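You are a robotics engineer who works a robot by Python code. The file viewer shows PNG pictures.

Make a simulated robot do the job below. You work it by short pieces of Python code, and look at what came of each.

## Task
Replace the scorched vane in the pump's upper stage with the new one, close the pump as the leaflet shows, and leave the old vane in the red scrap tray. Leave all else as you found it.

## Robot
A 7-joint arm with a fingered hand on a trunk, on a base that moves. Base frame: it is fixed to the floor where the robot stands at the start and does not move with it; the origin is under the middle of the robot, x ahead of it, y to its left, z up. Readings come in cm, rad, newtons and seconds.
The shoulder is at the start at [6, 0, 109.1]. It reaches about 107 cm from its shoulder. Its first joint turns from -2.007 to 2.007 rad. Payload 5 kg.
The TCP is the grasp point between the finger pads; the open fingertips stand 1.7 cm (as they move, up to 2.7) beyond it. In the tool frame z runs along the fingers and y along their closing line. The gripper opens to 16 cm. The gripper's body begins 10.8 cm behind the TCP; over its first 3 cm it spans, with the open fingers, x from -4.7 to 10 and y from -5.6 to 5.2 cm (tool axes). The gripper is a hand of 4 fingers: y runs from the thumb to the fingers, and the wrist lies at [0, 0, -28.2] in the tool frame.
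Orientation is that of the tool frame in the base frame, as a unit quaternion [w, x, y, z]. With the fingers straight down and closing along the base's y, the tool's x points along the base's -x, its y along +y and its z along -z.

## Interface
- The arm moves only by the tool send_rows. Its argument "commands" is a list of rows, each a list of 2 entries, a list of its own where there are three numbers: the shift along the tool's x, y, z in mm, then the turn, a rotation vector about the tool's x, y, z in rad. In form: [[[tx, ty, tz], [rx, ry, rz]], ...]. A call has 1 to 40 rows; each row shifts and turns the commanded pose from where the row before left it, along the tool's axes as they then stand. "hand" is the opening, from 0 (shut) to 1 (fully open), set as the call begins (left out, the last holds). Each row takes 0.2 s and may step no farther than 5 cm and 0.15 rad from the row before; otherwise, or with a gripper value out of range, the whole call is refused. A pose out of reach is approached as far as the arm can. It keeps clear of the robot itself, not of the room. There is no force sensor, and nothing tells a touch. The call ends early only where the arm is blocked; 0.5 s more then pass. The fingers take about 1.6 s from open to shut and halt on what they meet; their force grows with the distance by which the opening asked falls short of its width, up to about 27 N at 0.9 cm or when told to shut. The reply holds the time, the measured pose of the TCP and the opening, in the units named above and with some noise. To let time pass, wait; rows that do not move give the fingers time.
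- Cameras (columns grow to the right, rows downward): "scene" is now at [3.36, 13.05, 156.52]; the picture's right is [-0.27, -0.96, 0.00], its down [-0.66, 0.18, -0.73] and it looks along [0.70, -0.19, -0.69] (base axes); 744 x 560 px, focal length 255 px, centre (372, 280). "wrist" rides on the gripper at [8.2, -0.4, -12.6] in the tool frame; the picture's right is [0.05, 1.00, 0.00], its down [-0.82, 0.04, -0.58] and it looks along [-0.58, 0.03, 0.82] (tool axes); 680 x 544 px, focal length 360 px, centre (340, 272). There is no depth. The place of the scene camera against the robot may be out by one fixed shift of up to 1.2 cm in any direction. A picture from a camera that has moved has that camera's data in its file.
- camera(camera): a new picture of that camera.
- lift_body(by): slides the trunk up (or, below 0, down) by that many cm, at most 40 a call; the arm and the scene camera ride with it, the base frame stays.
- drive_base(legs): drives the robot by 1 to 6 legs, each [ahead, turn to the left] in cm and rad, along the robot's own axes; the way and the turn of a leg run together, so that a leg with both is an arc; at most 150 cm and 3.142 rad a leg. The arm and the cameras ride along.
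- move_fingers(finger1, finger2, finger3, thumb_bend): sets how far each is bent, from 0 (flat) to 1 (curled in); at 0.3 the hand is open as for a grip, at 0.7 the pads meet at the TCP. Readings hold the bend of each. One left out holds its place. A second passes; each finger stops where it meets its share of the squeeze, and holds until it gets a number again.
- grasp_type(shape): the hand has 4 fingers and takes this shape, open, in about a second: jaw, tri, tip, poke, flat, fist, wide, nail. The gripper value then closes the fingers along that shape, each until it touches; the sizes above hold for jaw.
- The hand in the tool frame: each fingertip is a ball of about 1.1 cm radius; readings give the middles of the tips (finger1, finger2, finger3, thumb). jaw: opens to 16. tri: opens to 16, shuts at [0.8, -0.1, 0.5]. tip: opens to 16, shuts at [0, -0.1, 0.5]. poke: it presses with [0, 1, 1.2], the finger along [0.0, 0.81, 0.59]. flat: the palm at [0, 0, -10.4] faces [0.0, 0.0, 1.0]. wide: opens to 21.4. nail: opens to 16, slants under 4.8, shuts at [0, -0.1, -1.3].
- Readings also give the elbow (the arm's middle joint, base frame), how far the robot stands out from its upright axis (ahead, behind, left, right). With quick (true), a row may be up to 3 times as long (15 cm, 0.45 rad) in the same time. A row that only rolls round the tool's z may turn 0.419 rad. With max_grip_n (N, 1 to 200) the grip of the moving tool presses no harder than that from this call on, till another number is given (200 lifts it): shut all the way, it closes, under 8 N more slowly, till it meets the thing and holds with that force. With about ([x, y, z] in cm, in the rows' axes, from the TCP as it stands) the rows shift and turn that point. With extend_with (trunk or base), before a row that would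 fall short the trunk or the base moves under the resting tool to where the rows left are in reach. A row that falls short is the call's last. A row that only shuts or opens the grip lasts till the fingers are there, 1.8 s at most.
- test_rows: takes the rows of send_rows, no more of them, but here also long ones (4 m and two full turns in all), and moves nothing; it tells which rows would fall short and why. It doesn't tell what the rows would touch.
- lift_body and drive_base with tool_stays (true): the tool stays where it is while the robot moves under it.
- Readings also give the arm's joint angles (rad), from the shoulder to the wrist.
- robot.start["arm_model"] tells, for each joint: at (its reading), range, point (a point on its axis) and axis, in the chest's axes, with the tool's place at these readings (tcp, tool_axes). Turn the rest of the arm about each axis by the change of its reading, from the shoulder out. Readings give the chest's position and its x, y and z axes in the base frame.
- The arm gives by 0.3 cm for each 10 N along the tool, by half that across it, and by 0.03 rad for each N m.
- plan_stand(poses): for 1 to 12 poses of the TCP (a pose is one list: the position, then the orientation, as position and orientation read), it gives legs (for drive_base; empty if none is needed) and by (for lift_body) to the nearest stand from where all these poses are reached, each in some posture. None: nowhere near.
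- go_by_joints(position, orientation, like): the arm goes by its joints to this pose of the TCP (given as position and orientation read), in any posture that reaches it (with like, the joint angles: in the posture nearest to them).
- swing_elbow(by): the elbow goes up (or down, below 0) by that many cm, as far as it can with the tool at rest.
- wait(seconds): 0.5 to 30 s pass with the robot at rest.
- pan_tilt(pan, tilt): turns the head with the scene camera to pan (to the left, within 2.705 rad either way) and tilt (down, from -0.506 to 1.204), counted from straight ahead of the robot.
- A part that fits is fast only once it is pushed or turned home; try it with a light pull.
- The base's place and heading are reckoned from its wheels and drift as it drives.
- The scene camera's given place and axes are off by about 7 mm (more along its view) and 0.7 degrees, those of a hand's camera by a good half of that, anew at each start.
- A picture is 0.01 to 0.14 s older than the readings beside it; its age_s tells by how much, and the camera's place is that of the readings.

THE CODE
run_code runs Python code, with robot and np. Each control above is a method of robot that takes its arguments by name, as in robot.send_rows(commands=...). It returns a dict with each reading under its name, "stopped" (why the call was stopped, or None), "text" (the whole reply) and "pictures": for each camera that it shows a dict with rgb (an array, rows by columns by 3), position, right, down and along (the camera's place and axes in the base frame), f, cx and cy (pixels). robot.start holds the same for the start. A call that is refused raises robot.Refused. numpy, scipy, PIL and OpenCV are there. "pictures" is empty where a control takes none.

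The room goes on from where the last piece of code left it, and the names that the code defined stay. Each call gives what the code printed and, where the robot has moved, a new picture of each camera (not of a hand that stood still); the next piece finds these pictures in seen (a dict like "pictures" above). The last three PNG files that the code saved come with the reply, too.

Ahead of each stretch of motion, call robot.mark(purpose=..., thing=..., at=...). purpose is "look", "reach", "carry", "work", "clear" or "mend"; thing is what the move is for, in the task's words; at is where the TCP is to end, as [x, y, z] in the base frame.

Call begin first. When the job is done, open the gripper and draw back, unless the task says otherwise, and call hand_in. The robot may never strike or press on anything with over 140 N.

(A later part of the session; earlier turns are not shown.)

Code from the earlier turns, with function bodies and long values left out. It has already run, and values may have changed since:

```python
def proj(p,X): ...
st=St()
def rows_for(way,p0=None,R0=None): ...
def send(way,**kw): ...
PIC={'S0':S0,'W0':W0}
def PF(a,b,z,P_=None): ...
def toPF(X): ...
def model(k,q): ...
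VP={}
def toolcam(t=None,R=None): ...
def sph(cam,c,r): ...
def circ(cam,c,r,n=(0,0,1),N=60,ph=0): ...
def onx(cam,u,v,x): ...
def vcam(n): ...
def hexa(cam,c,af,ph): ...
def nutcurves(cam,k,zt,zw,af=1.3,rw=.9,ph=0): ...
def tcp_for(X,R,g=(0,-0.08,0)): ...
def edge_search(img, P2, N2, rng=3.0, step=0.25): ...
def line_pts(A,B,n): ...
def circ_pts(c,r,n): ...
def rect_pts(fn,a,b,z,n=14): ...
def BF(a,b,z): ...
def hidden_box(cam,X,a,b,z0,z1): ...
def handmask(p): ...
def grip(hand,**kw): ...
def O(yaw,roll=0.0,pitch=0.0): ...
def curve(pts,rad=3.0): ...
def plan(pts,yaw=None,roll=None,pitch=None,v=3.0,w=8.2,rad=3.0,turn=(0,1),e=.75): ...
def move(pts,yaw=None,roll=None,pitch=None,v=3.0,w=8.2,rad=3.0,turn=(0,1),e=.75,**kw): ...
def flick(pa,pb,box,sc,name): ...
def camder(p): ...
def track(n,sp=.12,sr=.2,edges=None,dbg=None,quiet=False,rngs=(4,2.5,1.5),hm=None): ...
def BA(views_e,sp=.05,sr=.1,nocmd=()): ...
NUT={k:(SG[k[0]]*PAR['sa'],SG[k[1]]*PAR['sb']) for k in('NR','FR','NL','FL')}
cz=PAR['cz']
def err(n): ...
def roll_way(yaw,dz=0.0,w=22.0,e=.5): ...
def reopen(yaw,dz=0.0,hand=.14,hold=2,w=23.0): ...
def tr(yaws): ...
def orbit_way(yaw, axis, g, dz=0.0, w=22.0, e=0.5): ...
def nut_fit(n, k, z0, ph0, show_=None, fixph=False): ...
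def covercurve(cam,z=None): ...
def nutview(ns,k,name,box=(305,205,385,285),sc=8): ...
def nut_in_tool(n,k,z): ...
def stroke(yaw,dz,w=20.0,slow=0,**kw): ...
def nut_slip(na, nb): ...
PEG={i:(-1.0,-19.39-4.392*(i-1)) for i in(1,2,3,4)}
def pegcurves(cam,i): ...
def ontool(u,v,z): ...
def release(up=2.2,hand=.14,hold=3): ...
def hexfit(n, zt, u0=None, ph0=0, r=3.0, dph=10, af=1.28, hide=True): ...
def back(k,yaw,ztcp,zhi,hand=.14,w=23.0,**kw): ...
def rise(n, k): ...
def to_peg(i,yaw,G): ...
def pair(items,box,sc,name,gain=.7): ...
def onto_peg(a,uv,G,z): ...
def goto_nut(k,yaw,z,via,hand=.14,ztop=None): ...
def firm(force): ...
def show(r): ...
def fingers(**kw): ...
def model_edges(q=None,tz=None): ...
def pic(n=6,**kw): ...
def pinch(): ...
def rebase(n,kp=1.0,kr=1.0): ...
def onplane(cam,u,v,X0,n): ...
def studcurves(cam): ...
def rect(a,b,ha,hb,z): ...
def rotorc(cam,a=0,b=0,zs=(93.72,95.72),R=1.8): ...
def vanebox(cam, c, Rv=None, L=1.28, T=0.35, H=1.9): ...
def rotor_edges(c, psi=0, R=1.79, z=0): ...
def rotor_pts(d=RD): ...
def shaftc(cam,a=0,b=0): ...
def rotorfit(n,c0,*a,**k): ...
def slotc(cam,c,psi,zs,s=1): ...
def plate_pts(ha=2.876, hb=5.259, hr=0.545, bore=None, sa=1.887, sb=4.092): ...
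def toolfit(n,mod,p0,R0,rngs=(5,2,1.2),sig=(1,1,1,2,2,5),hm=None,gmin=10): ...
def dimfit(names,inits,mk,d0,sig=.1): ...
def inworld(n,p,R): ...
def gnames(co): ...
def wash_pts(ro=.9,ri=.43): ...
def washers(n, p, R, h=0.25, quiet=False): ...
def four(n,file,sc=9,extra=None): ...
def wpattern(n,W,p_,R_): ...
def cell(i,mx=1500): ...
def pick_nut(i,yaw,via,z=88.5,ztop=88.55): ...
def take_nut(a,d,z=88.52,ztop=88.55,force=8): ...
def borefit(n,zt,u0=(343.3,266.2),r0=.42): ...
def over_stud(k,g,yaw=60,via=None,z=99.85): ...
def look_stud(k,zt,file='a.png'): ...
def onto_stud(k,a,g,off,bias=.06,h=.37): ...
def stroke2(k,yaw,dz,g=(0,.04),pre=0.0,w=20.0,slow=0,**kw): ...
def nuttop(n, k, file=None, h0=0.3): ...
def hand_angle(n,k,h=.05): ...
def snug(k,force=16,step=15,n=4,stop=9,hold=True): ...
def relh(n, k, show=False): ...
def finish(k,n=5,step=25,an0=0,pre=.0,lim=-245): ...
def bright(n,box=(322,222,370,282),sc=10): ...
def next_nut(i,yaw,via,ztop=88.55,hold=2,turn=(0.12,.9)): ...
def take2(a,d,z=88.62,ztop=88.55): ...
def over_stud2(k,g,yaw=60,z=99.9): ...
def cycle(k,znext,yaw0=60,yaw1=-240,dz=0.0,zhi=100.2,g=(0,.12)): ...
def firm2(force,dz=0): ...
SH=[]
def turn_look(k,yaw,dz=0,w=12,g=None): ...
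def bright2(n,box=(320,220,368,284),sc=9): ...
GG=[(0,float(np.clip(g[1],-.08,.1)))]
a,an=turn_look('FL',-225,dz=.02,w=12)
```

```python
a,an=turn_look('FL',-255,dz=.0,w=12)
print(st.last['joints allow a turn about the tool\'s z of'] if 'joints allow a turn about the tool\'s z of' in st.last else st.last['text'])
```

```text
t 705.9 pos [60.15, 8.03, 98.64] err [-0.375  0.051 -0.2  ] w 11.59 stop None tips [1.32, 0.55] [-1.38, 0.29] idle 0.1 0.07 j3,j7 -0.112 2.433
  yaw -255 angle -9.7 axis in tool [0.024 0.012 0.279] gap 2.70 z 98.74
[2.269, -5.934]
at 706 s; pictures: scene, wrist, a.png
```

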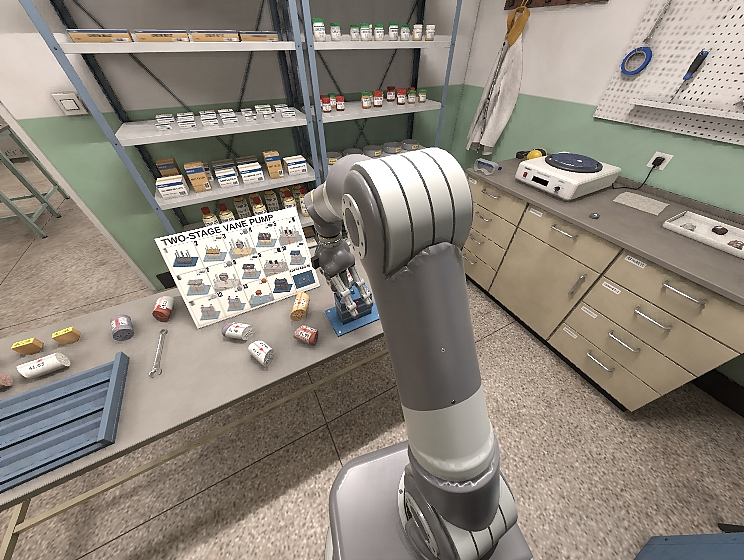

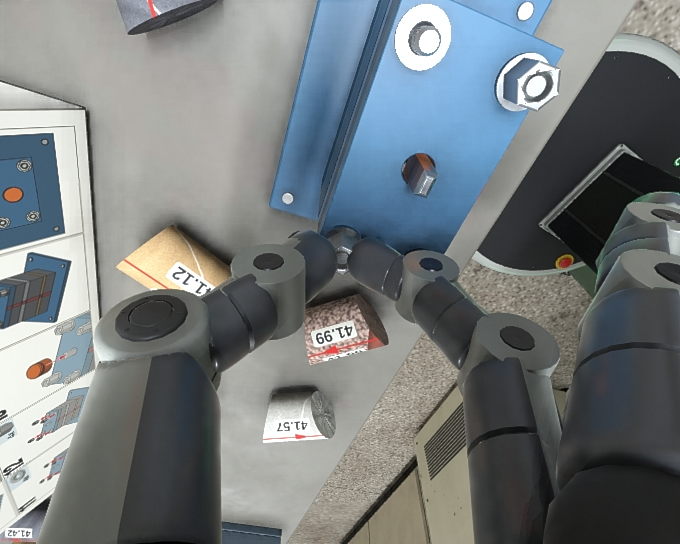

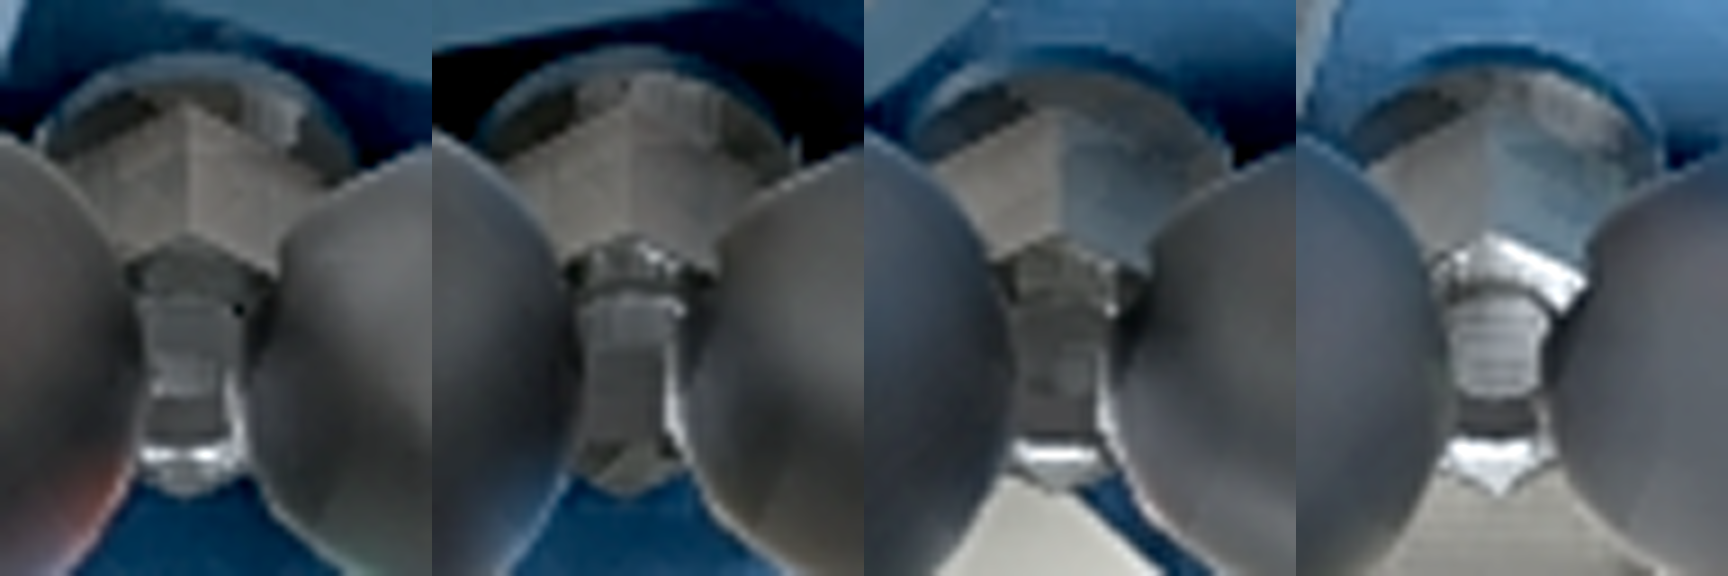

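```python
print([ (j['range']) for j in robot.start['arm_model']['joints']] if 'joints' in robot.start['arm_model'] else robot.start['arm_model'])
a,an=turn_look('FL',-274,dz=.0,w=10)
```

```text
{'at': [0.50999, 0.06615, -0.08622, 1.78949, -0.44192, 1.52978, -2.6159], 'range': [[-1.95477, 1.95477], [-0.31416, 2.70526], [-2.56563, 2.56563], [0.03491, 2.56563], [-2.86234, 2.86234], [-2.86234, 2.86234], [-3.00197, 3.00197]], 'point': [[6.0, 0.0, -9.99], [6.0, 0.0, 0.01], [6.67, -0.37, 11.59], [11.49, -3.46, 38.35], [22.41, -10.86, 38.61], [43.61, -25.3, 31.11], [43.61, -25.3, 24.11]], 'axis': [[0.0, 0.0, -1.0], [0.4881, 0.8728, 0.0], [0.0577, -0.0323, 0.9978], [0.5613, 0.8276, -0.0057], [0.7934, -0.5401, -0.2808], [0.749, 0.4343, -0.5004], [-0.0001, -0.0003, -1.0]], 'slides': [False, False, False, False, False, False, False], 'tcp': [43.61, -25.31, 2.93], 'tool_axes': [[-1.0, 0.0, 0.0001], [0.0, 1.0, -0.0003], [-0.0001, -0.0003, -1.0]]}
t 706.7 pos [60.16, 8.02, 98.65] err [-0.365  0.041 -0.19 ] w 11.59 stop None tips [1.32, 0.55] [-1.38, 0.29] idle 0.1 0.07 j3,j7 -0.176 2.73
  yaw -274 angle -4.7 axis in tool [ 0.018 -0.012  0.305] gap 2.70 z 98.76
at 707 s; pictures: scene, wrist, a.png
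```

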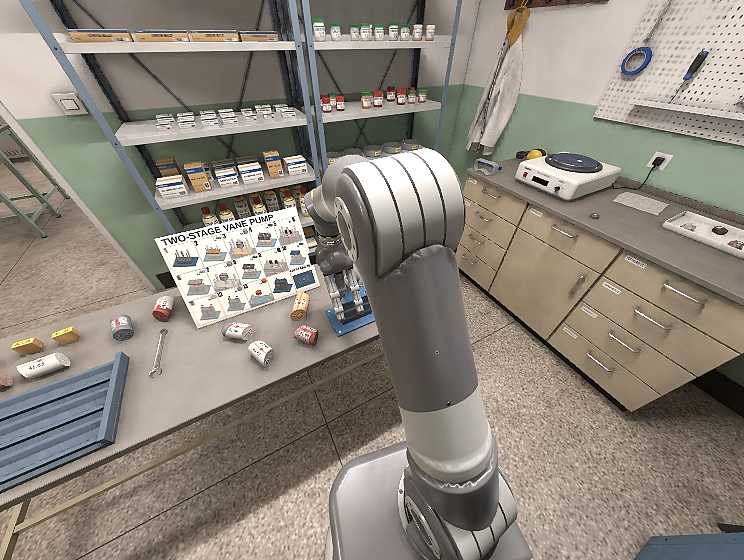

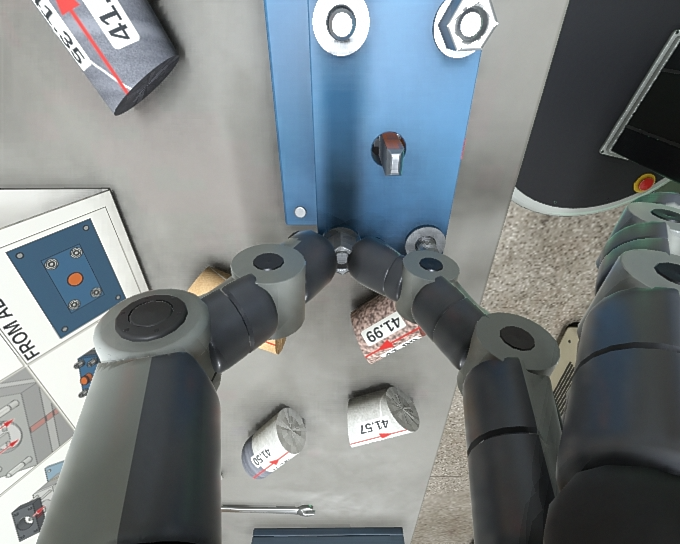

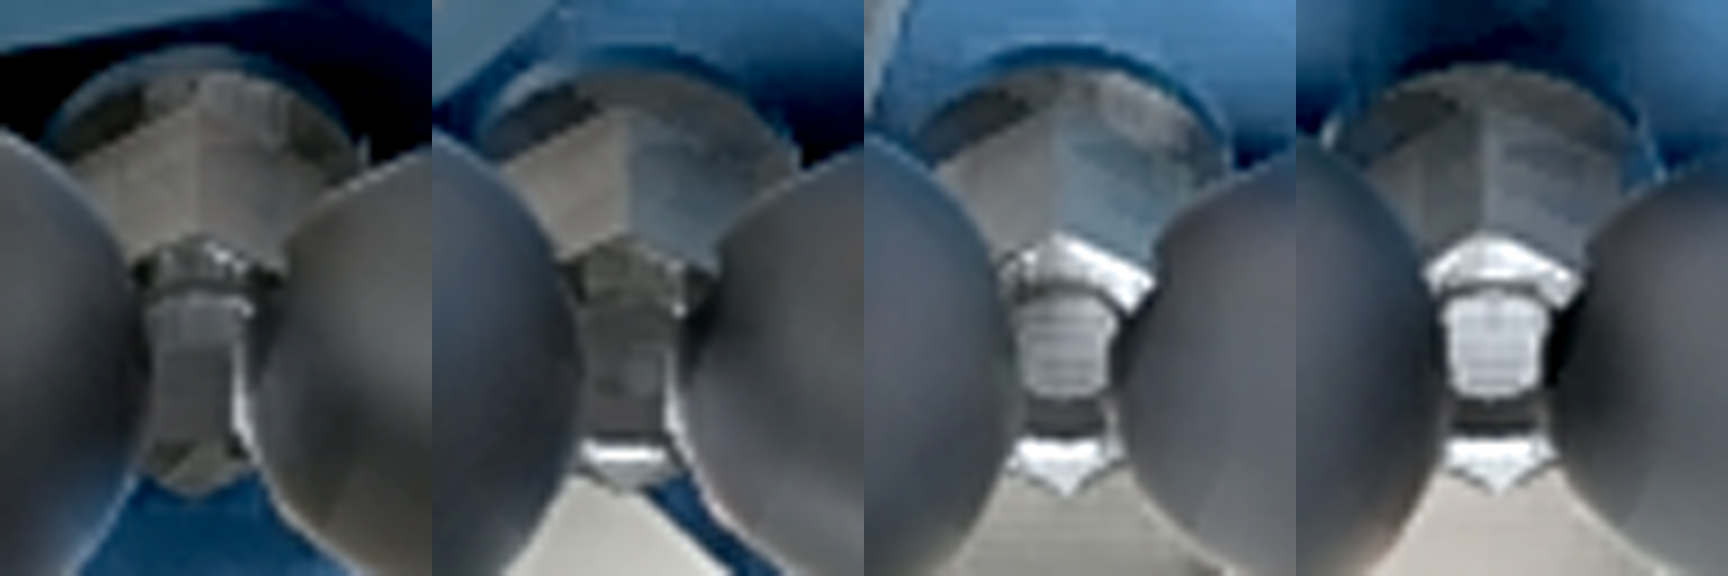

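```python
p0=st.p.copy()
r=send([(p0+[0,0,.01],st.R)],hand=.125,max_grip_n=10)
r=back('FL',-31,98.84,100.2,hand=.125,max_grip_n=10)
a=pic(16); h,an=nuttop(a,'FL','a.png'); print(nut_in_tool(a,'FL',cz+1.45+h), relh(a,'FL'))
```

```text
t 708.2 pos [60.29, 7.99, 98.82] err [-0.235  0.011 -0.03 ] w 2.02 stop None tips [2.04, 0.59] [-2.21, 0.4] idle 0.04 0.01 j3,j7 -0.176 2.728
t 712.4 pos [60.27, 7.96, 98.78] err [-0.255 -0.019 -0.06 ] w 2.04 stop None tips [2.04, 0.59] [-2.21, 0.4] idle 0.01 0.01 j3,j7 0.571 -1.234
w226 pts 73 med|e| 0.32 true-cmd [-0.191 -0.017 -0.053] [-0.203 -0.088  0.403] | true-read [0.064 0.002 0.007] | PF [ 1.955  4.101 98.787]
   nut FL over seat 0.04 side px 0.3 angle in hand -3.2 score 9.0 centre px [341.422 259.376]
[ 0.054 -0.042  0.293] (np.float64(0.03500000000000003), np.float64(3.9000000000000057), np.float64(8.90000000000001), np.float64(5.0000000000000036))
at 712 s; pictures: scene, wrist, a.png
```

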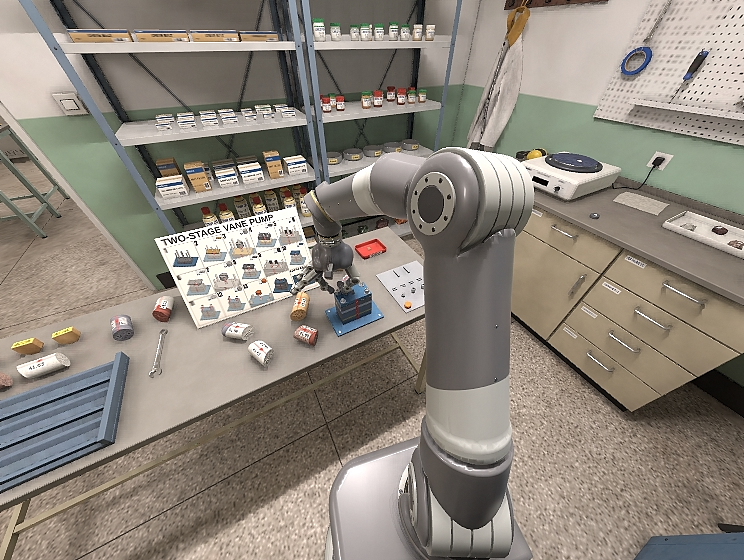

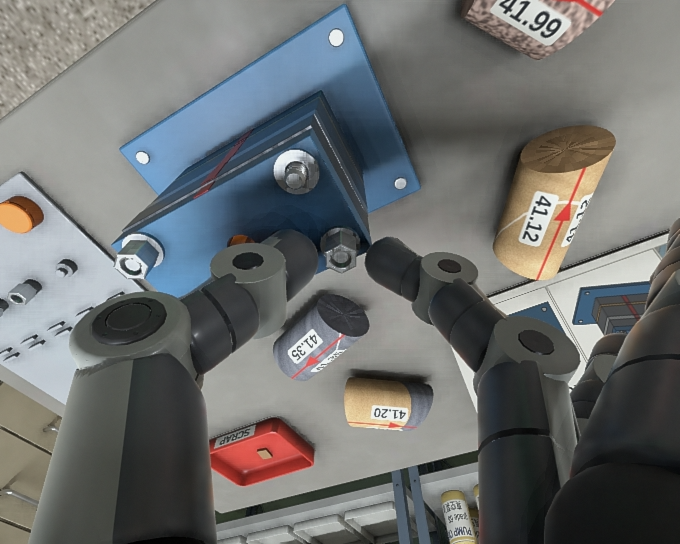

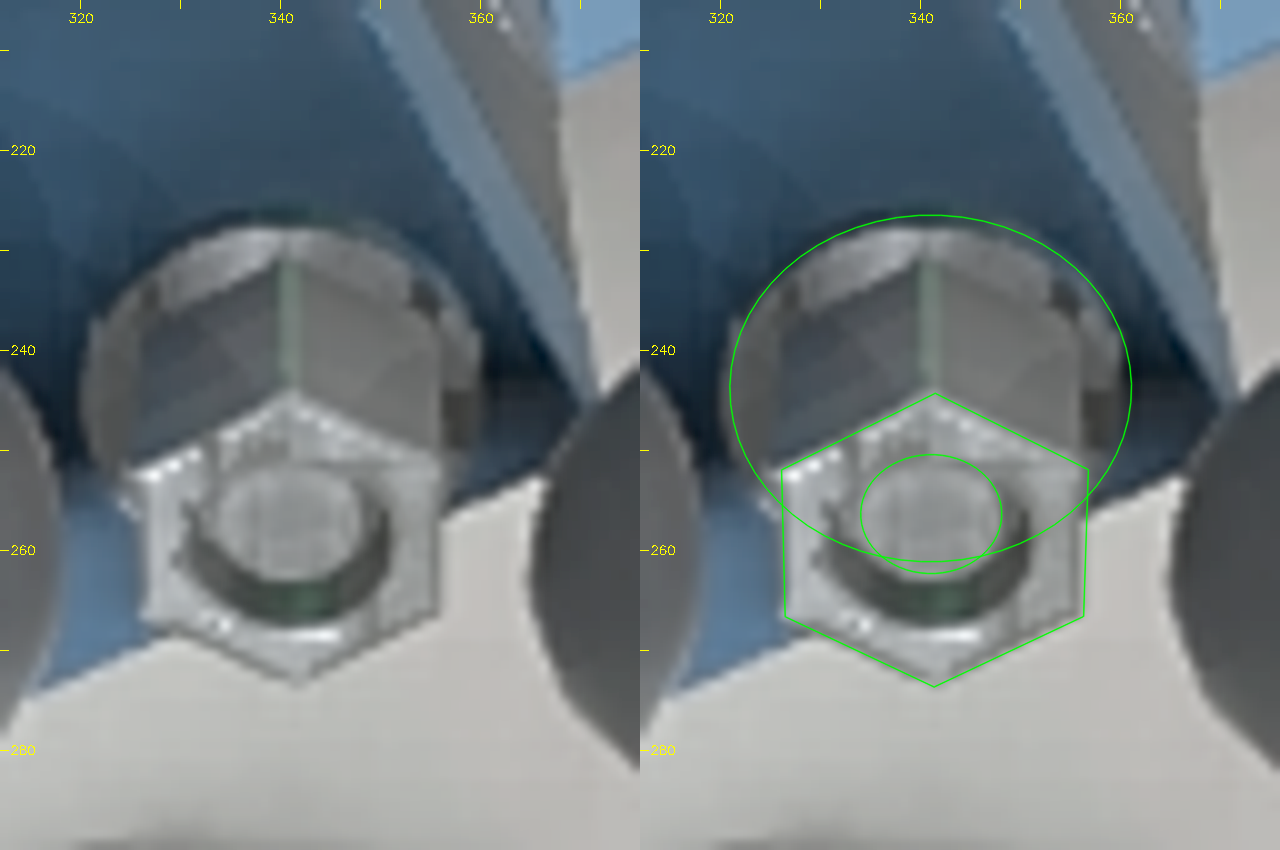

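```python
SH.clear()
r=firm2(16,0); a=pic(12); SH.append(a); g=nut_in_tool(a,'FL',cz+1.5); print(g)
GG=[(0,float(np.clip(g[1],-.08,.1)))]
a,an=turn_look('FL',-51,w=10)
```

```text
t 714.3 pos [60.33, 7.99, 98.71] err [-0.195  0.011 -0.13 ] w 1.04 stop None tips [1.41, 0.64] [-1.69, 0.29] idle 0.23 0.22 j3,j7 0.571 -1.232
  fingers t 715.2 bend [0.05, 0.69, 0.07, 0.67] tips [1.41, 0.64] [-1.69, 0.29]
w227 pts 74 med|e| 0.26 true-cmd [-0.172  0.007 -0.081] [-0.171 -0.119  0.388] | true-read [ 0.023 -0.004  0.049] | PF [ 1.979  4.121 98.759]
[ 0.065 -0.071  0.25 ]
t 716.3 pos [60.34, 7.96, 98.73] err [-0.22  -0.047 -0.11 ] w 12.75 stop None tips [1.41, 0.64] [-1.69, 0.29] idle 0.03 0.04 j3,j7 0.506 -0.918
  yaw -51 angle -8.6 axis in tool [ 0.061 -0.081  0.332] gap 3.10 z 98.79
at 716 s; pictures: scene, wrist, a.png
```

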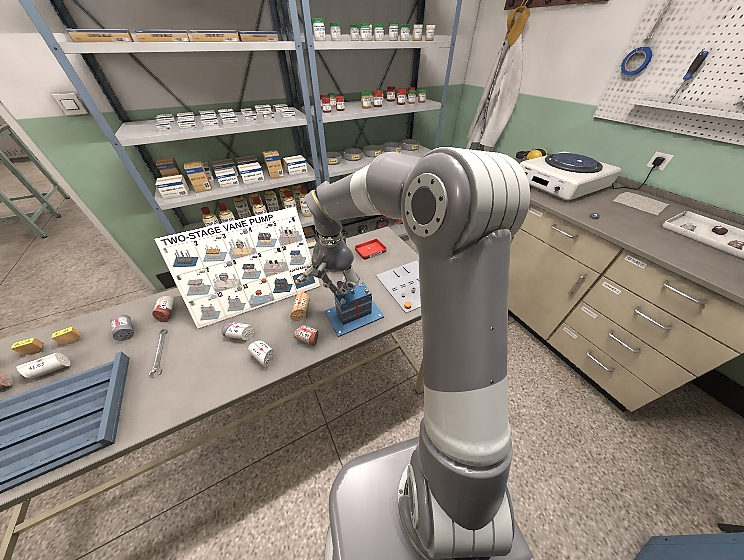

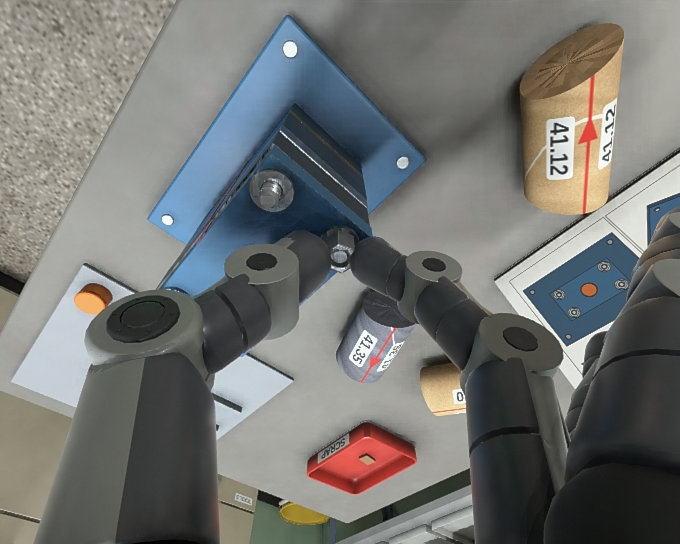

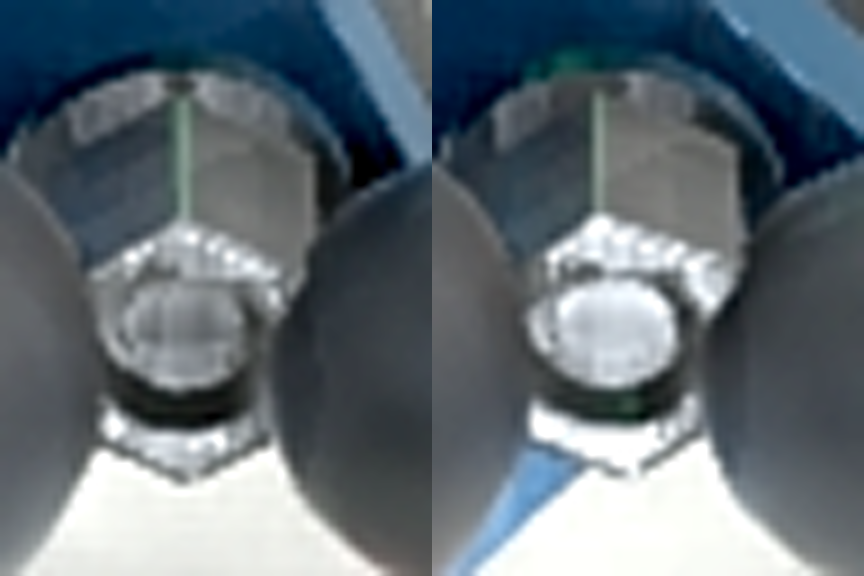

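```python
a,an=turn_look('FL',-71,w=10)
```

```text
t 717.1 pos [60.36, 7.95, 98.75] err [-0.222 -0.055 -0.09 ] w 12.78 stop None tips [1.41, 0.64] [-1.69, 0.29] idle 0.03 0.04 j3,j7 0.44 -0.595
  yaw -71 angle -15.0 axis in tool [ 0.084 -0.148  0.395] gap 3.10 z 98.85
at 717 s; pictures: scene, wrist, a.png
```

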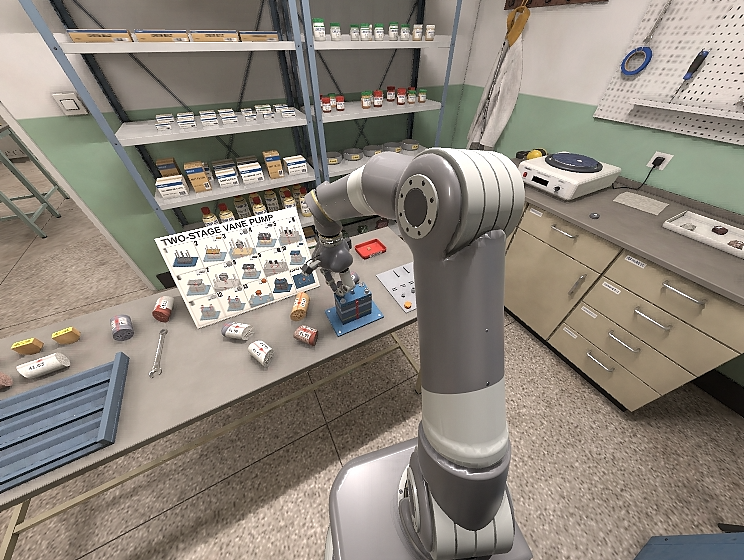

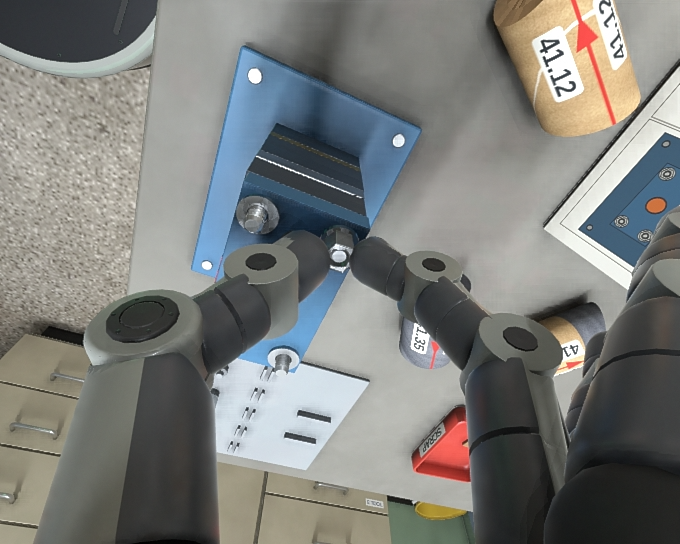

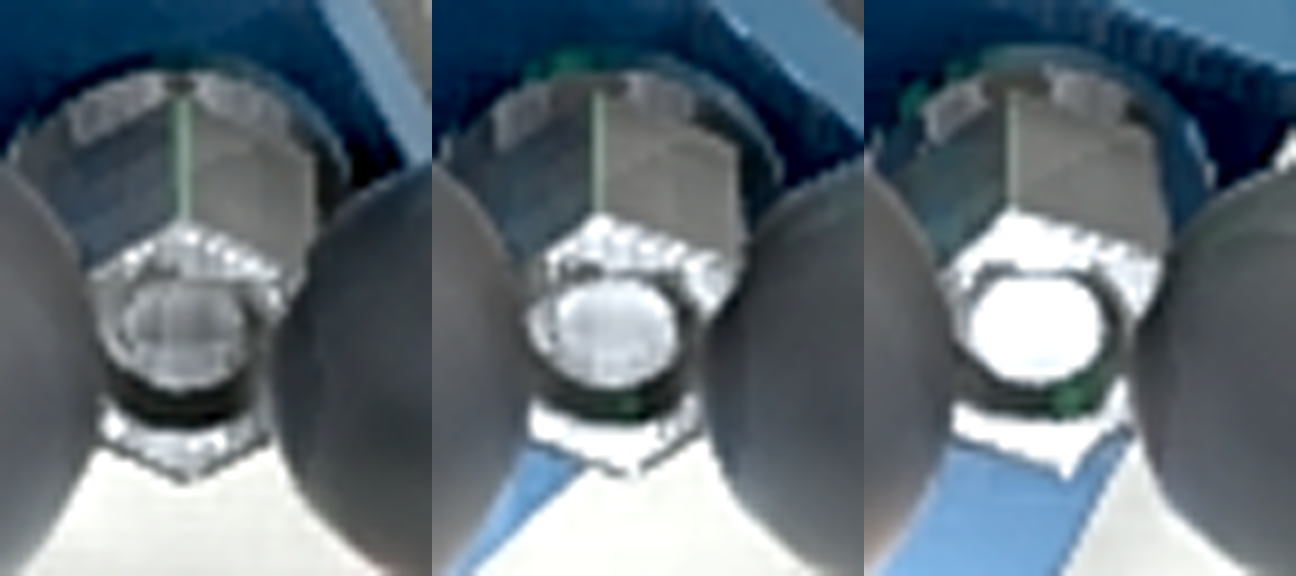

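```python
a,an=turn_look('FL',-86,w=8.4)
```

```text
t 718.0 pos [60.3, 7.98, 98.79] err [-0.293 -0.019 -0.05 ] w 12.84 stop None tips [1.41, 0.64] [-1.69, 0.29] idle 0.03 0.04 j3,j7 0.387 -0.349
  yaw -86 angle -25.4 axis in tool [ 0.054 -0.155  0.437] gap 3.10 z 98.90
at 718 s; pictures: scene, wrist, a.png
```

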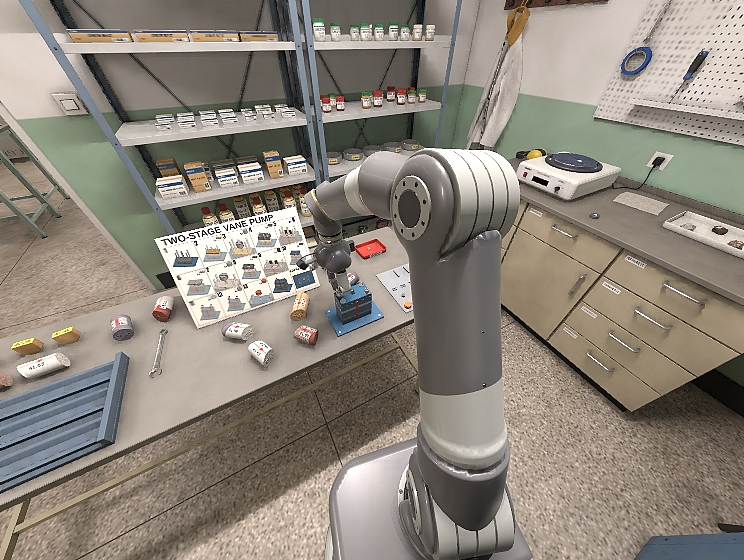

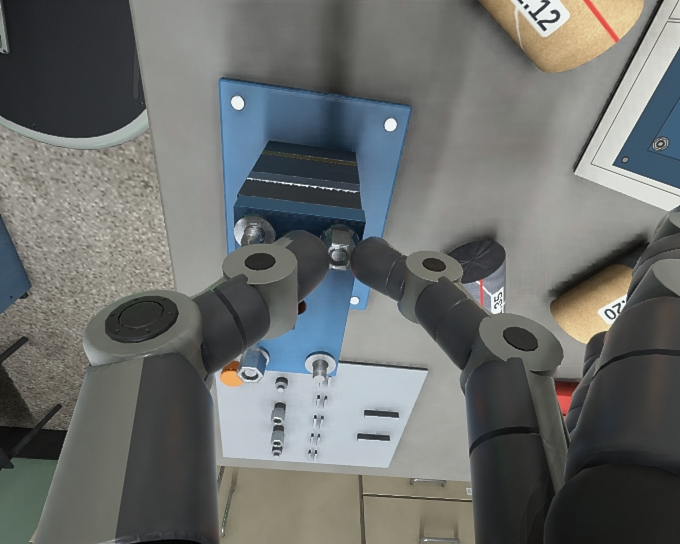

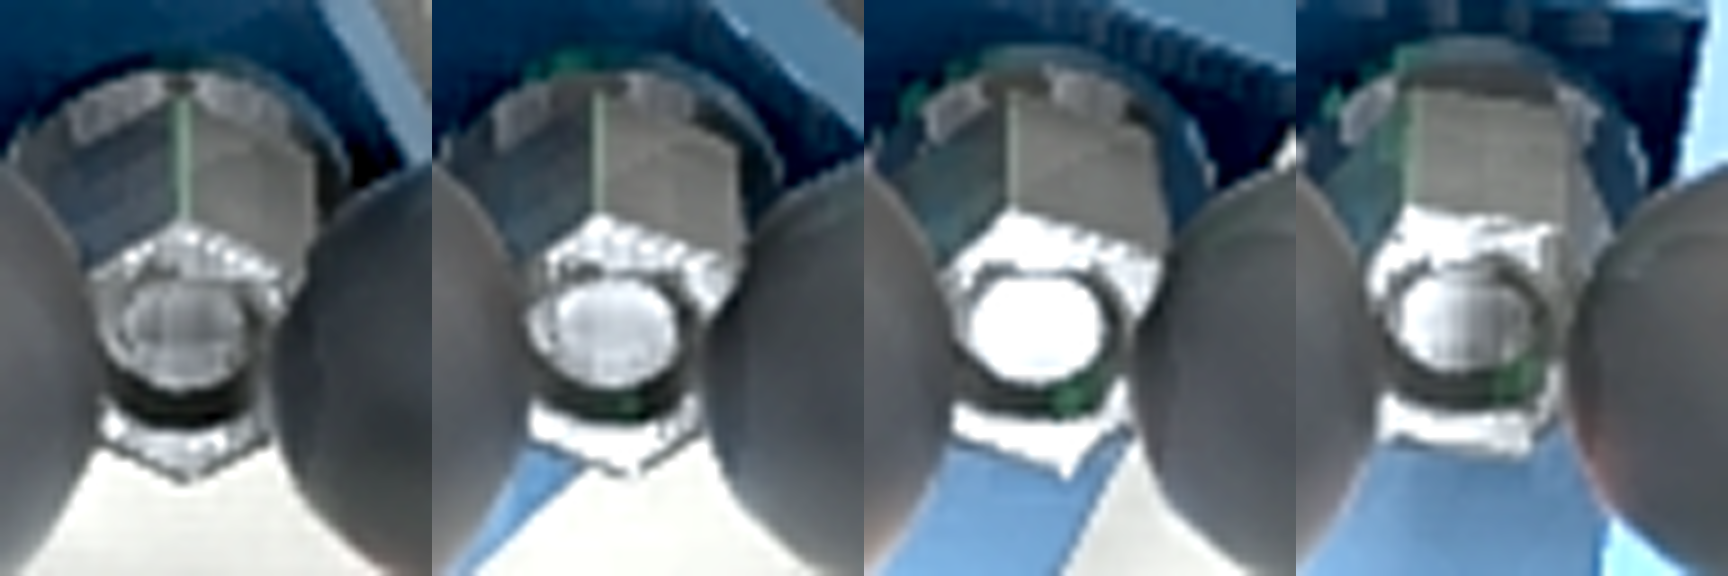

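```python
def next_nut(i,yaw,via,ztop=88.55,hold=2,turn=(0.12,.9),hand=.115,test=False):
    t=PF(*PEG[i],88.65)
    way,ang=plan([st.p+[0,0,4.5]]+via+[np.r_[t[:2],96],np.r_[t[:2],90.7]],yaw=yaw,roll=0,turn=turn,v=3.0,rad=3.5,e=.85)
    way=[(st.p.copy()+[0,0,.01*j],st.R) for j in range(hold)]+way
    print('rows',len(way))
    if test:
        for p_,R_ in way: print(np.round(toPF(p_),1),round(np.degrees((R_*O(-90).inv()).as_rotvec()[2])-90),end=' | ')
        print(robot.test_rows(commands=rows_for(way))['text']); return
    robot.mark(purpose='reach',thing='nut',at=t.tolist())
    r=send(way[:40],hand=hand,max_grip_n=10)
    if len(way)>40 and not r['stopped']: r=send(way[40:])
    st.yaw,st.roll,st.pitch=ang
    a=pic(8); zt=VP[a][0][2]-ztop; x,V=hexfit(a,zt,u0=proj(vcam(a),PF(*PEG[i],ztop)),r=4,dph=30)
    d=st.R.apply([x[0],x[1]-.02,0]); print('   shift',d)
    u=V[:6].mean(0); pair([(PIC[a],[]),(PIC[a],[V])],(int(u[0])-35,int(u[1])-45,int(u[0])+35,int(u[1])+35),9,'a.png')
    return a,x,V,d
next_nut(2,60,[PF(0,-12,103.5)],test=True)
```

```text
rows 28
[ 2.2  4.1 98.8] -86 | [ 2.2  4.1 98.9] -86 | [ 2.2  4.1 99.2] -86 | [ 2.2  4.1 99.8] -86 | [  2.2   4.  100.7] -86 | [  2.2   3.7 101.7] -81 | [  2.1   2.9 102.7] -75 | [  1.9   1.6 103.3] -68 | [  1.7   0.  103.4] -62 | [  1.4  -1.7 103.4] -54 | [  1.2  -3.5 103.4] -47 | [  0.9  -5.5 103.4] -39 | [  0.6  -7.5 103.5] -31 | [  0.3  -9.5 103.4] -23 | [  0.1 -11.5 103.1] -15 | [ -0.1 -13.5 102.4] -7 | [ -0.3 -15.3 101.4] 1 | [ -0.4 -17.  100.3] 9 | [ -0.6 -18.6  99.3] 17 | [ -0.7 -20.2  98.3] 24 | [ -0.8 -21.6  97.3] 32 | [ -0.9 -22.7  96.2] 39 | [ -1.  -23.4  94.9] 46 | [ -1.  -23.7  93.6] 52 | [ -1.  -23.8  92.5] 58 | [ -1.  -23.8  91.7] 60 | [ -1.  -23.8  91.1] 60 | [ -1.  -23.8  90.7] 60 | every row is in reach
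fingertips at the last pose, as now bent (base frame): [[50.8, -19.1, 91.8], [62.0, -19.5, 90.1], [52.6, -13.4, 91.9], [64.9, -20.4, 90.4]]
at 718 s; pictures: scene, wrist
```

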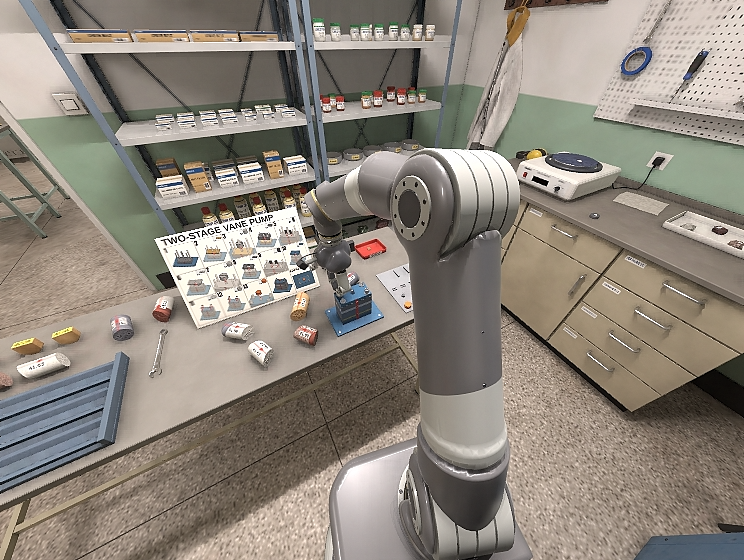

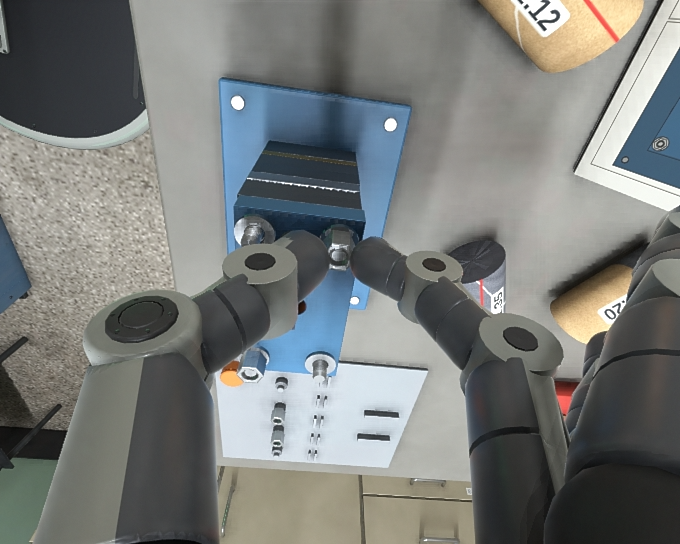

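```python
a,x,V,d=next_nut(2,60,[PF(0,-12,103.5)])
```

```text
rows 28
t 724.7 pos [63.35, -19.86, 90.72] err [0.036 0.058 0.02 ] w 1.99 stop None tips [1.99, 0.63] [-2.24, 0.36] idle 0.02 0.02 j3,j7 1.161 -2.995
w231 pts 60 med|e| 0.26 true-cmd [0.038 0.006 0.051] [0.011 0.041 0.587] | true-read [ 0.002 -0.052  0.031] | PF [ -0.961 -23.784  90.751]
   hex w231 tool xy [-0.085  0.121] angle 2.6 score 7.8
   shift [-0.07   0.112  0.   ]
at 725 s; pictures: scene, wrist, a.png
```

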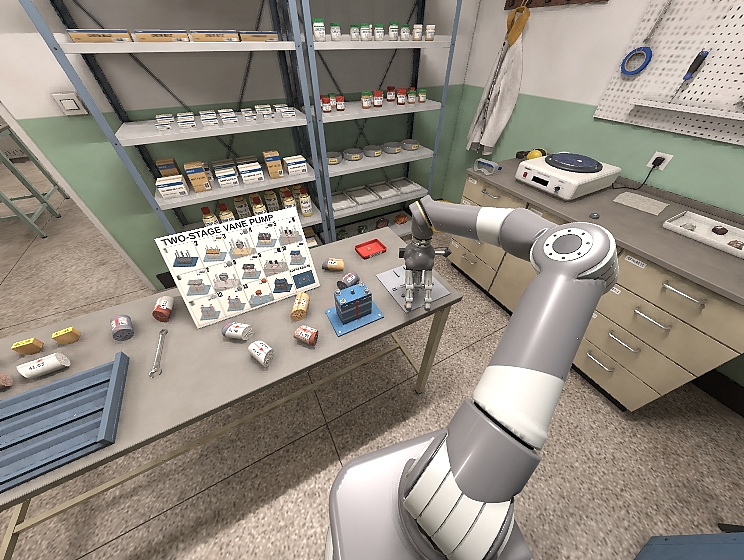

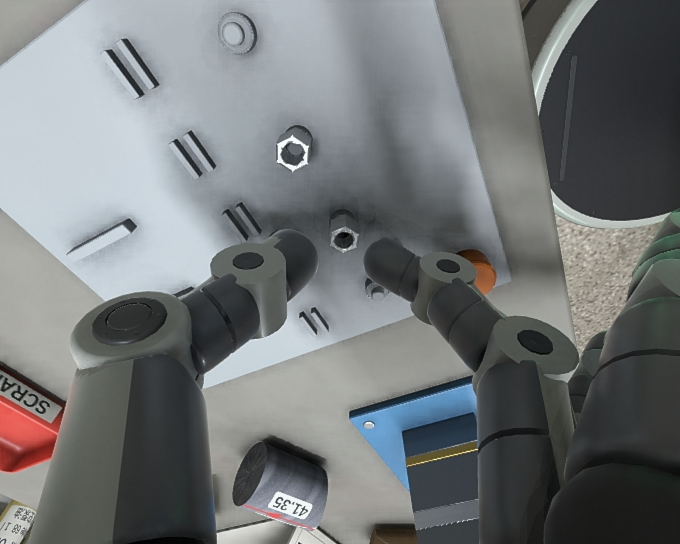

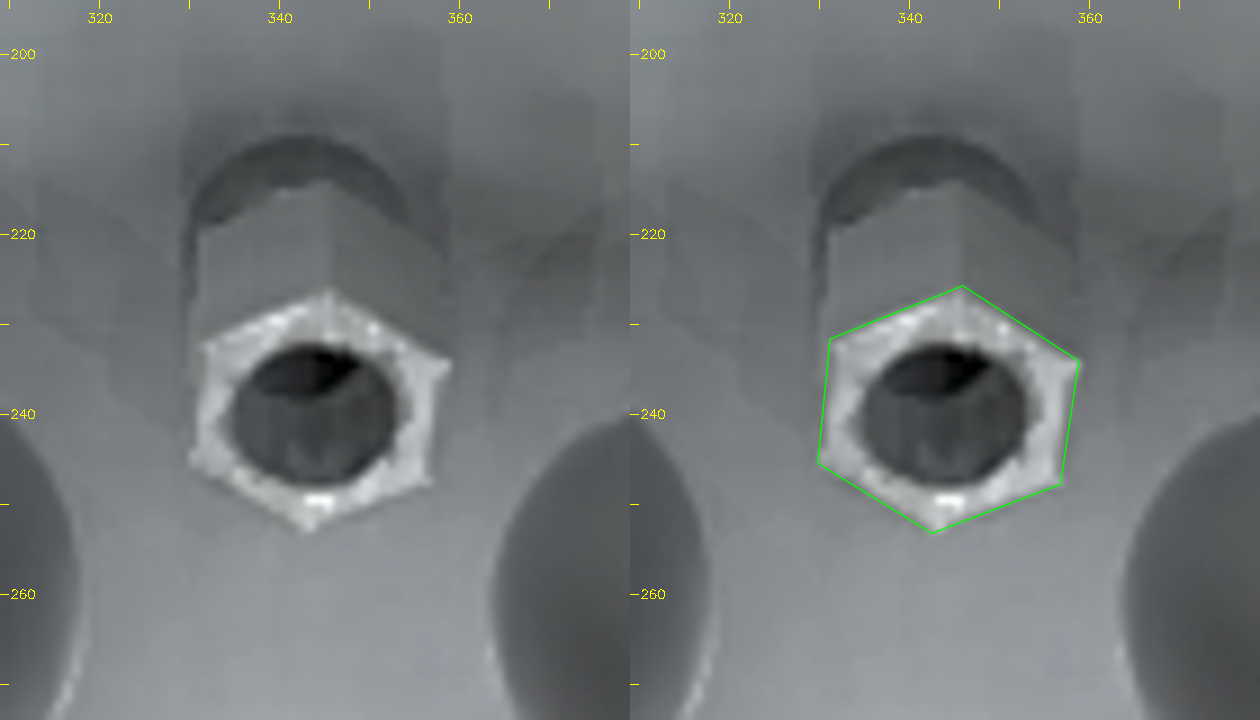

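```python
def take3(a,d,k,z=88.63,ztop=88.55):
    dz=z-VP[a][0][2]
    r=move([st.p+np.r_[.85*d[:2],dz]],v=.6)
    b=pic(6); x,V=hexfit(b,VP[b][0][2]-ztop,r=4)
    if abs(x[0])>.14 or abs(x[1]-.02)>.17:
        r=move([st.p+st.R.apply([x[0],x[1]-.02,0])*.8])
    r=firm2(8)
    c=pic(8); zt=VP[c][0][2]-ztop; x,V=hexfit(c,zt,r=4)
    robot.mark(purpose='carry',thing='nut',at=PF(*NUT[k],99.0).tolist())
    p0=st.p.copy(); r=send([(p0+[0,0,h],st.R) for h in(.15,.45,.9,1.5)])
    e=pic(16); g,Cc=borefit(e,zt,u0=V[:6].mean(0)); print(g)
    pair([(PIC[b],[]),(PIC[c],[]),(PIC[e],[Cc])],(318,222,374,290),9,'a.png')
    return e,g
e,g=take3(a,d,'FR')
```

```text
t 726.0 pos [63.26, -19.68, 88.63] err [0.005 0.143 0.051] w 1.99 stop None tips [1.99, 0.63] [-2.24, 0.36] idle 0.02 0.02 j3,j7 1.14 -2.964
w232 pts 54 med|e| 0.27 true-cmd [ 0.03  -0.01   0.016] [0.009 0.109 0.598] | true-read [ 0.025 -0.153 -0.035] | PF [ -1.011 -23.692  88.595]
   hex w232 tool xy [-0.06   0.039] angle 2.0 score 7.7
t 727.9 pos [63.26, -19.67, 88.66] err [0.005 0.153 0.081] w 0.98 stop None tips [1.44, 0.64] [-1.73, 0.37] idle 0.19 0.23 j3,j7 1.14 -2.964
  fingers t 728.9 bend [0.12, 0.68, 0.14, 0.67] tips [1.44, 0.64] [-1.73, 0.37]
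  fingers t 729.8 bend [0.03, 0.68, 0.06, 0.67] tips [1.44, 0.64] [-1.73, 0.37]
w233 pts 54 med|e| 0.26 true-cmd [0.033 0.005 0.049] [-0.008  0.064  0.564] | true-read [ 0.028 -0.148 -0.032] | PF [ -1.005 -23.678  88.628]
   hex w233 tool xy [-0.071 -0.013] angle 0.3 score 8.2
t 731.1 pos [63.29, -19.86, 89.91] err [ 0.035 -0.037 -0.169] w 12.94 stop None tips [1.44, 0.64] [-1.73, 0.37] idle 0.03 0.06 j3,j7 1.164 -2.983
w234 pts 57 med|e| 0.29 true-cmd [ 0.056 -0.033 -0.009] [ 0.007 -0.028  0.521] | true-read [0.022 0.004 0.16 ] | PF [ -0.99  -23.721  90.07 ]
[-0.088 -0.019  0.078]
at 731 s; pictures: scene, wrist, a.png
```

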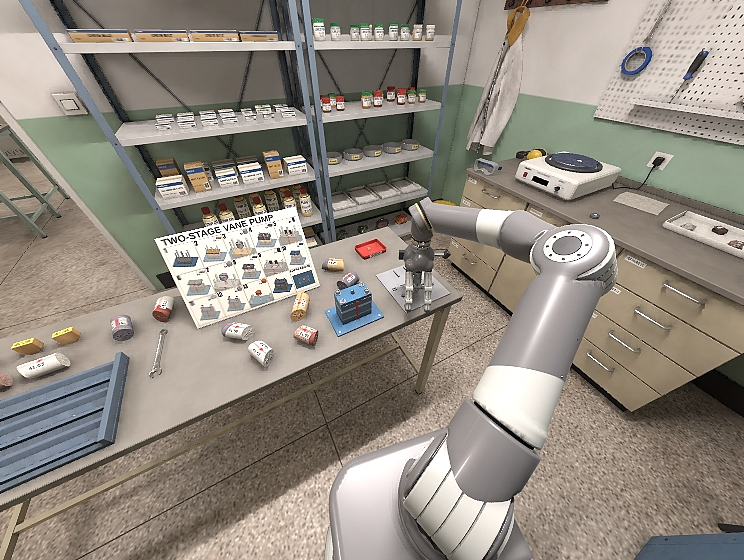

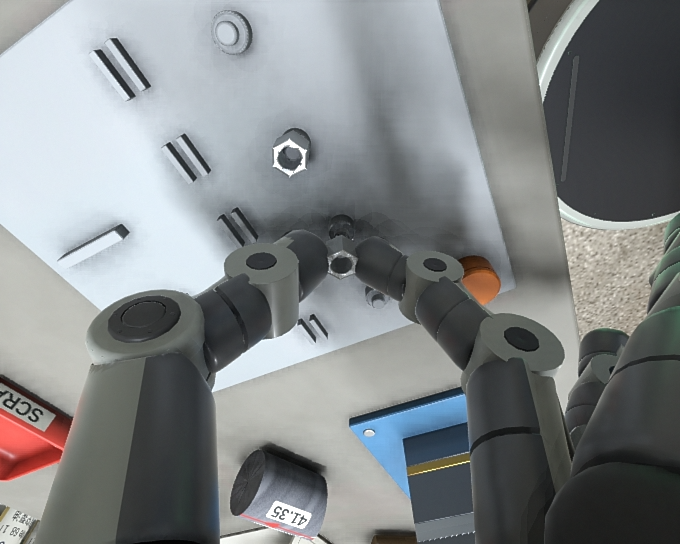

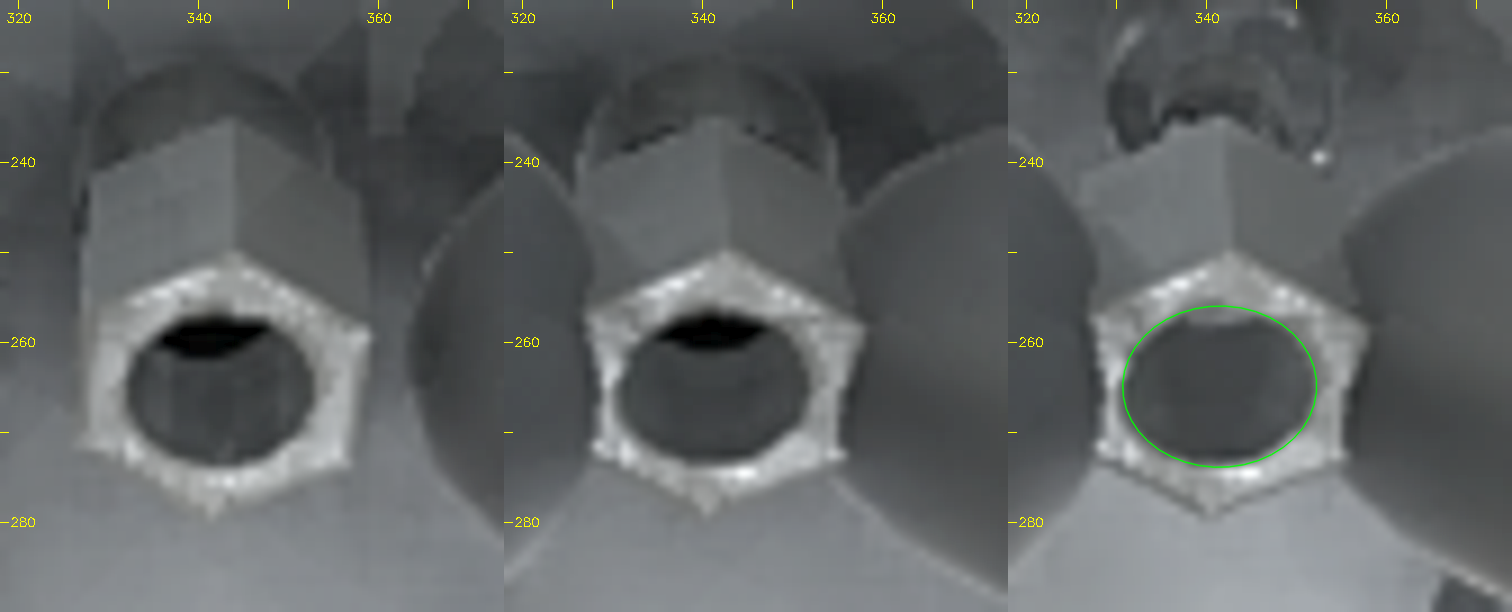

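```python
rebase(e,.6,.6)
a,g,off=over_stud2('FR',g)
```

```text
t 732.3 pos [63.38, -19.98, 94.06] err [  1.432 -19.84   -5.84 ] w 12.94 stop None tips [1.44, 0.64] [-1.73, 0.37] idle 0.03 0.06 j3,j7 1.276 -3.014
w235 pts 2 med|e| 0.62 true-cmd [  0.984 -14.757  -4.322] [-0.134 -0.224 -0.289] | true-read [-0.448  5.084  1.518] | PF [ -0.317 -18.792  95.578]
   nut in tool [-0.093 -0.017  0.078] off stud (a,b) [ -2.142 -14.628] nut top over seat -2.96
at 732 s; pictures: scene, wrist, a.png
```

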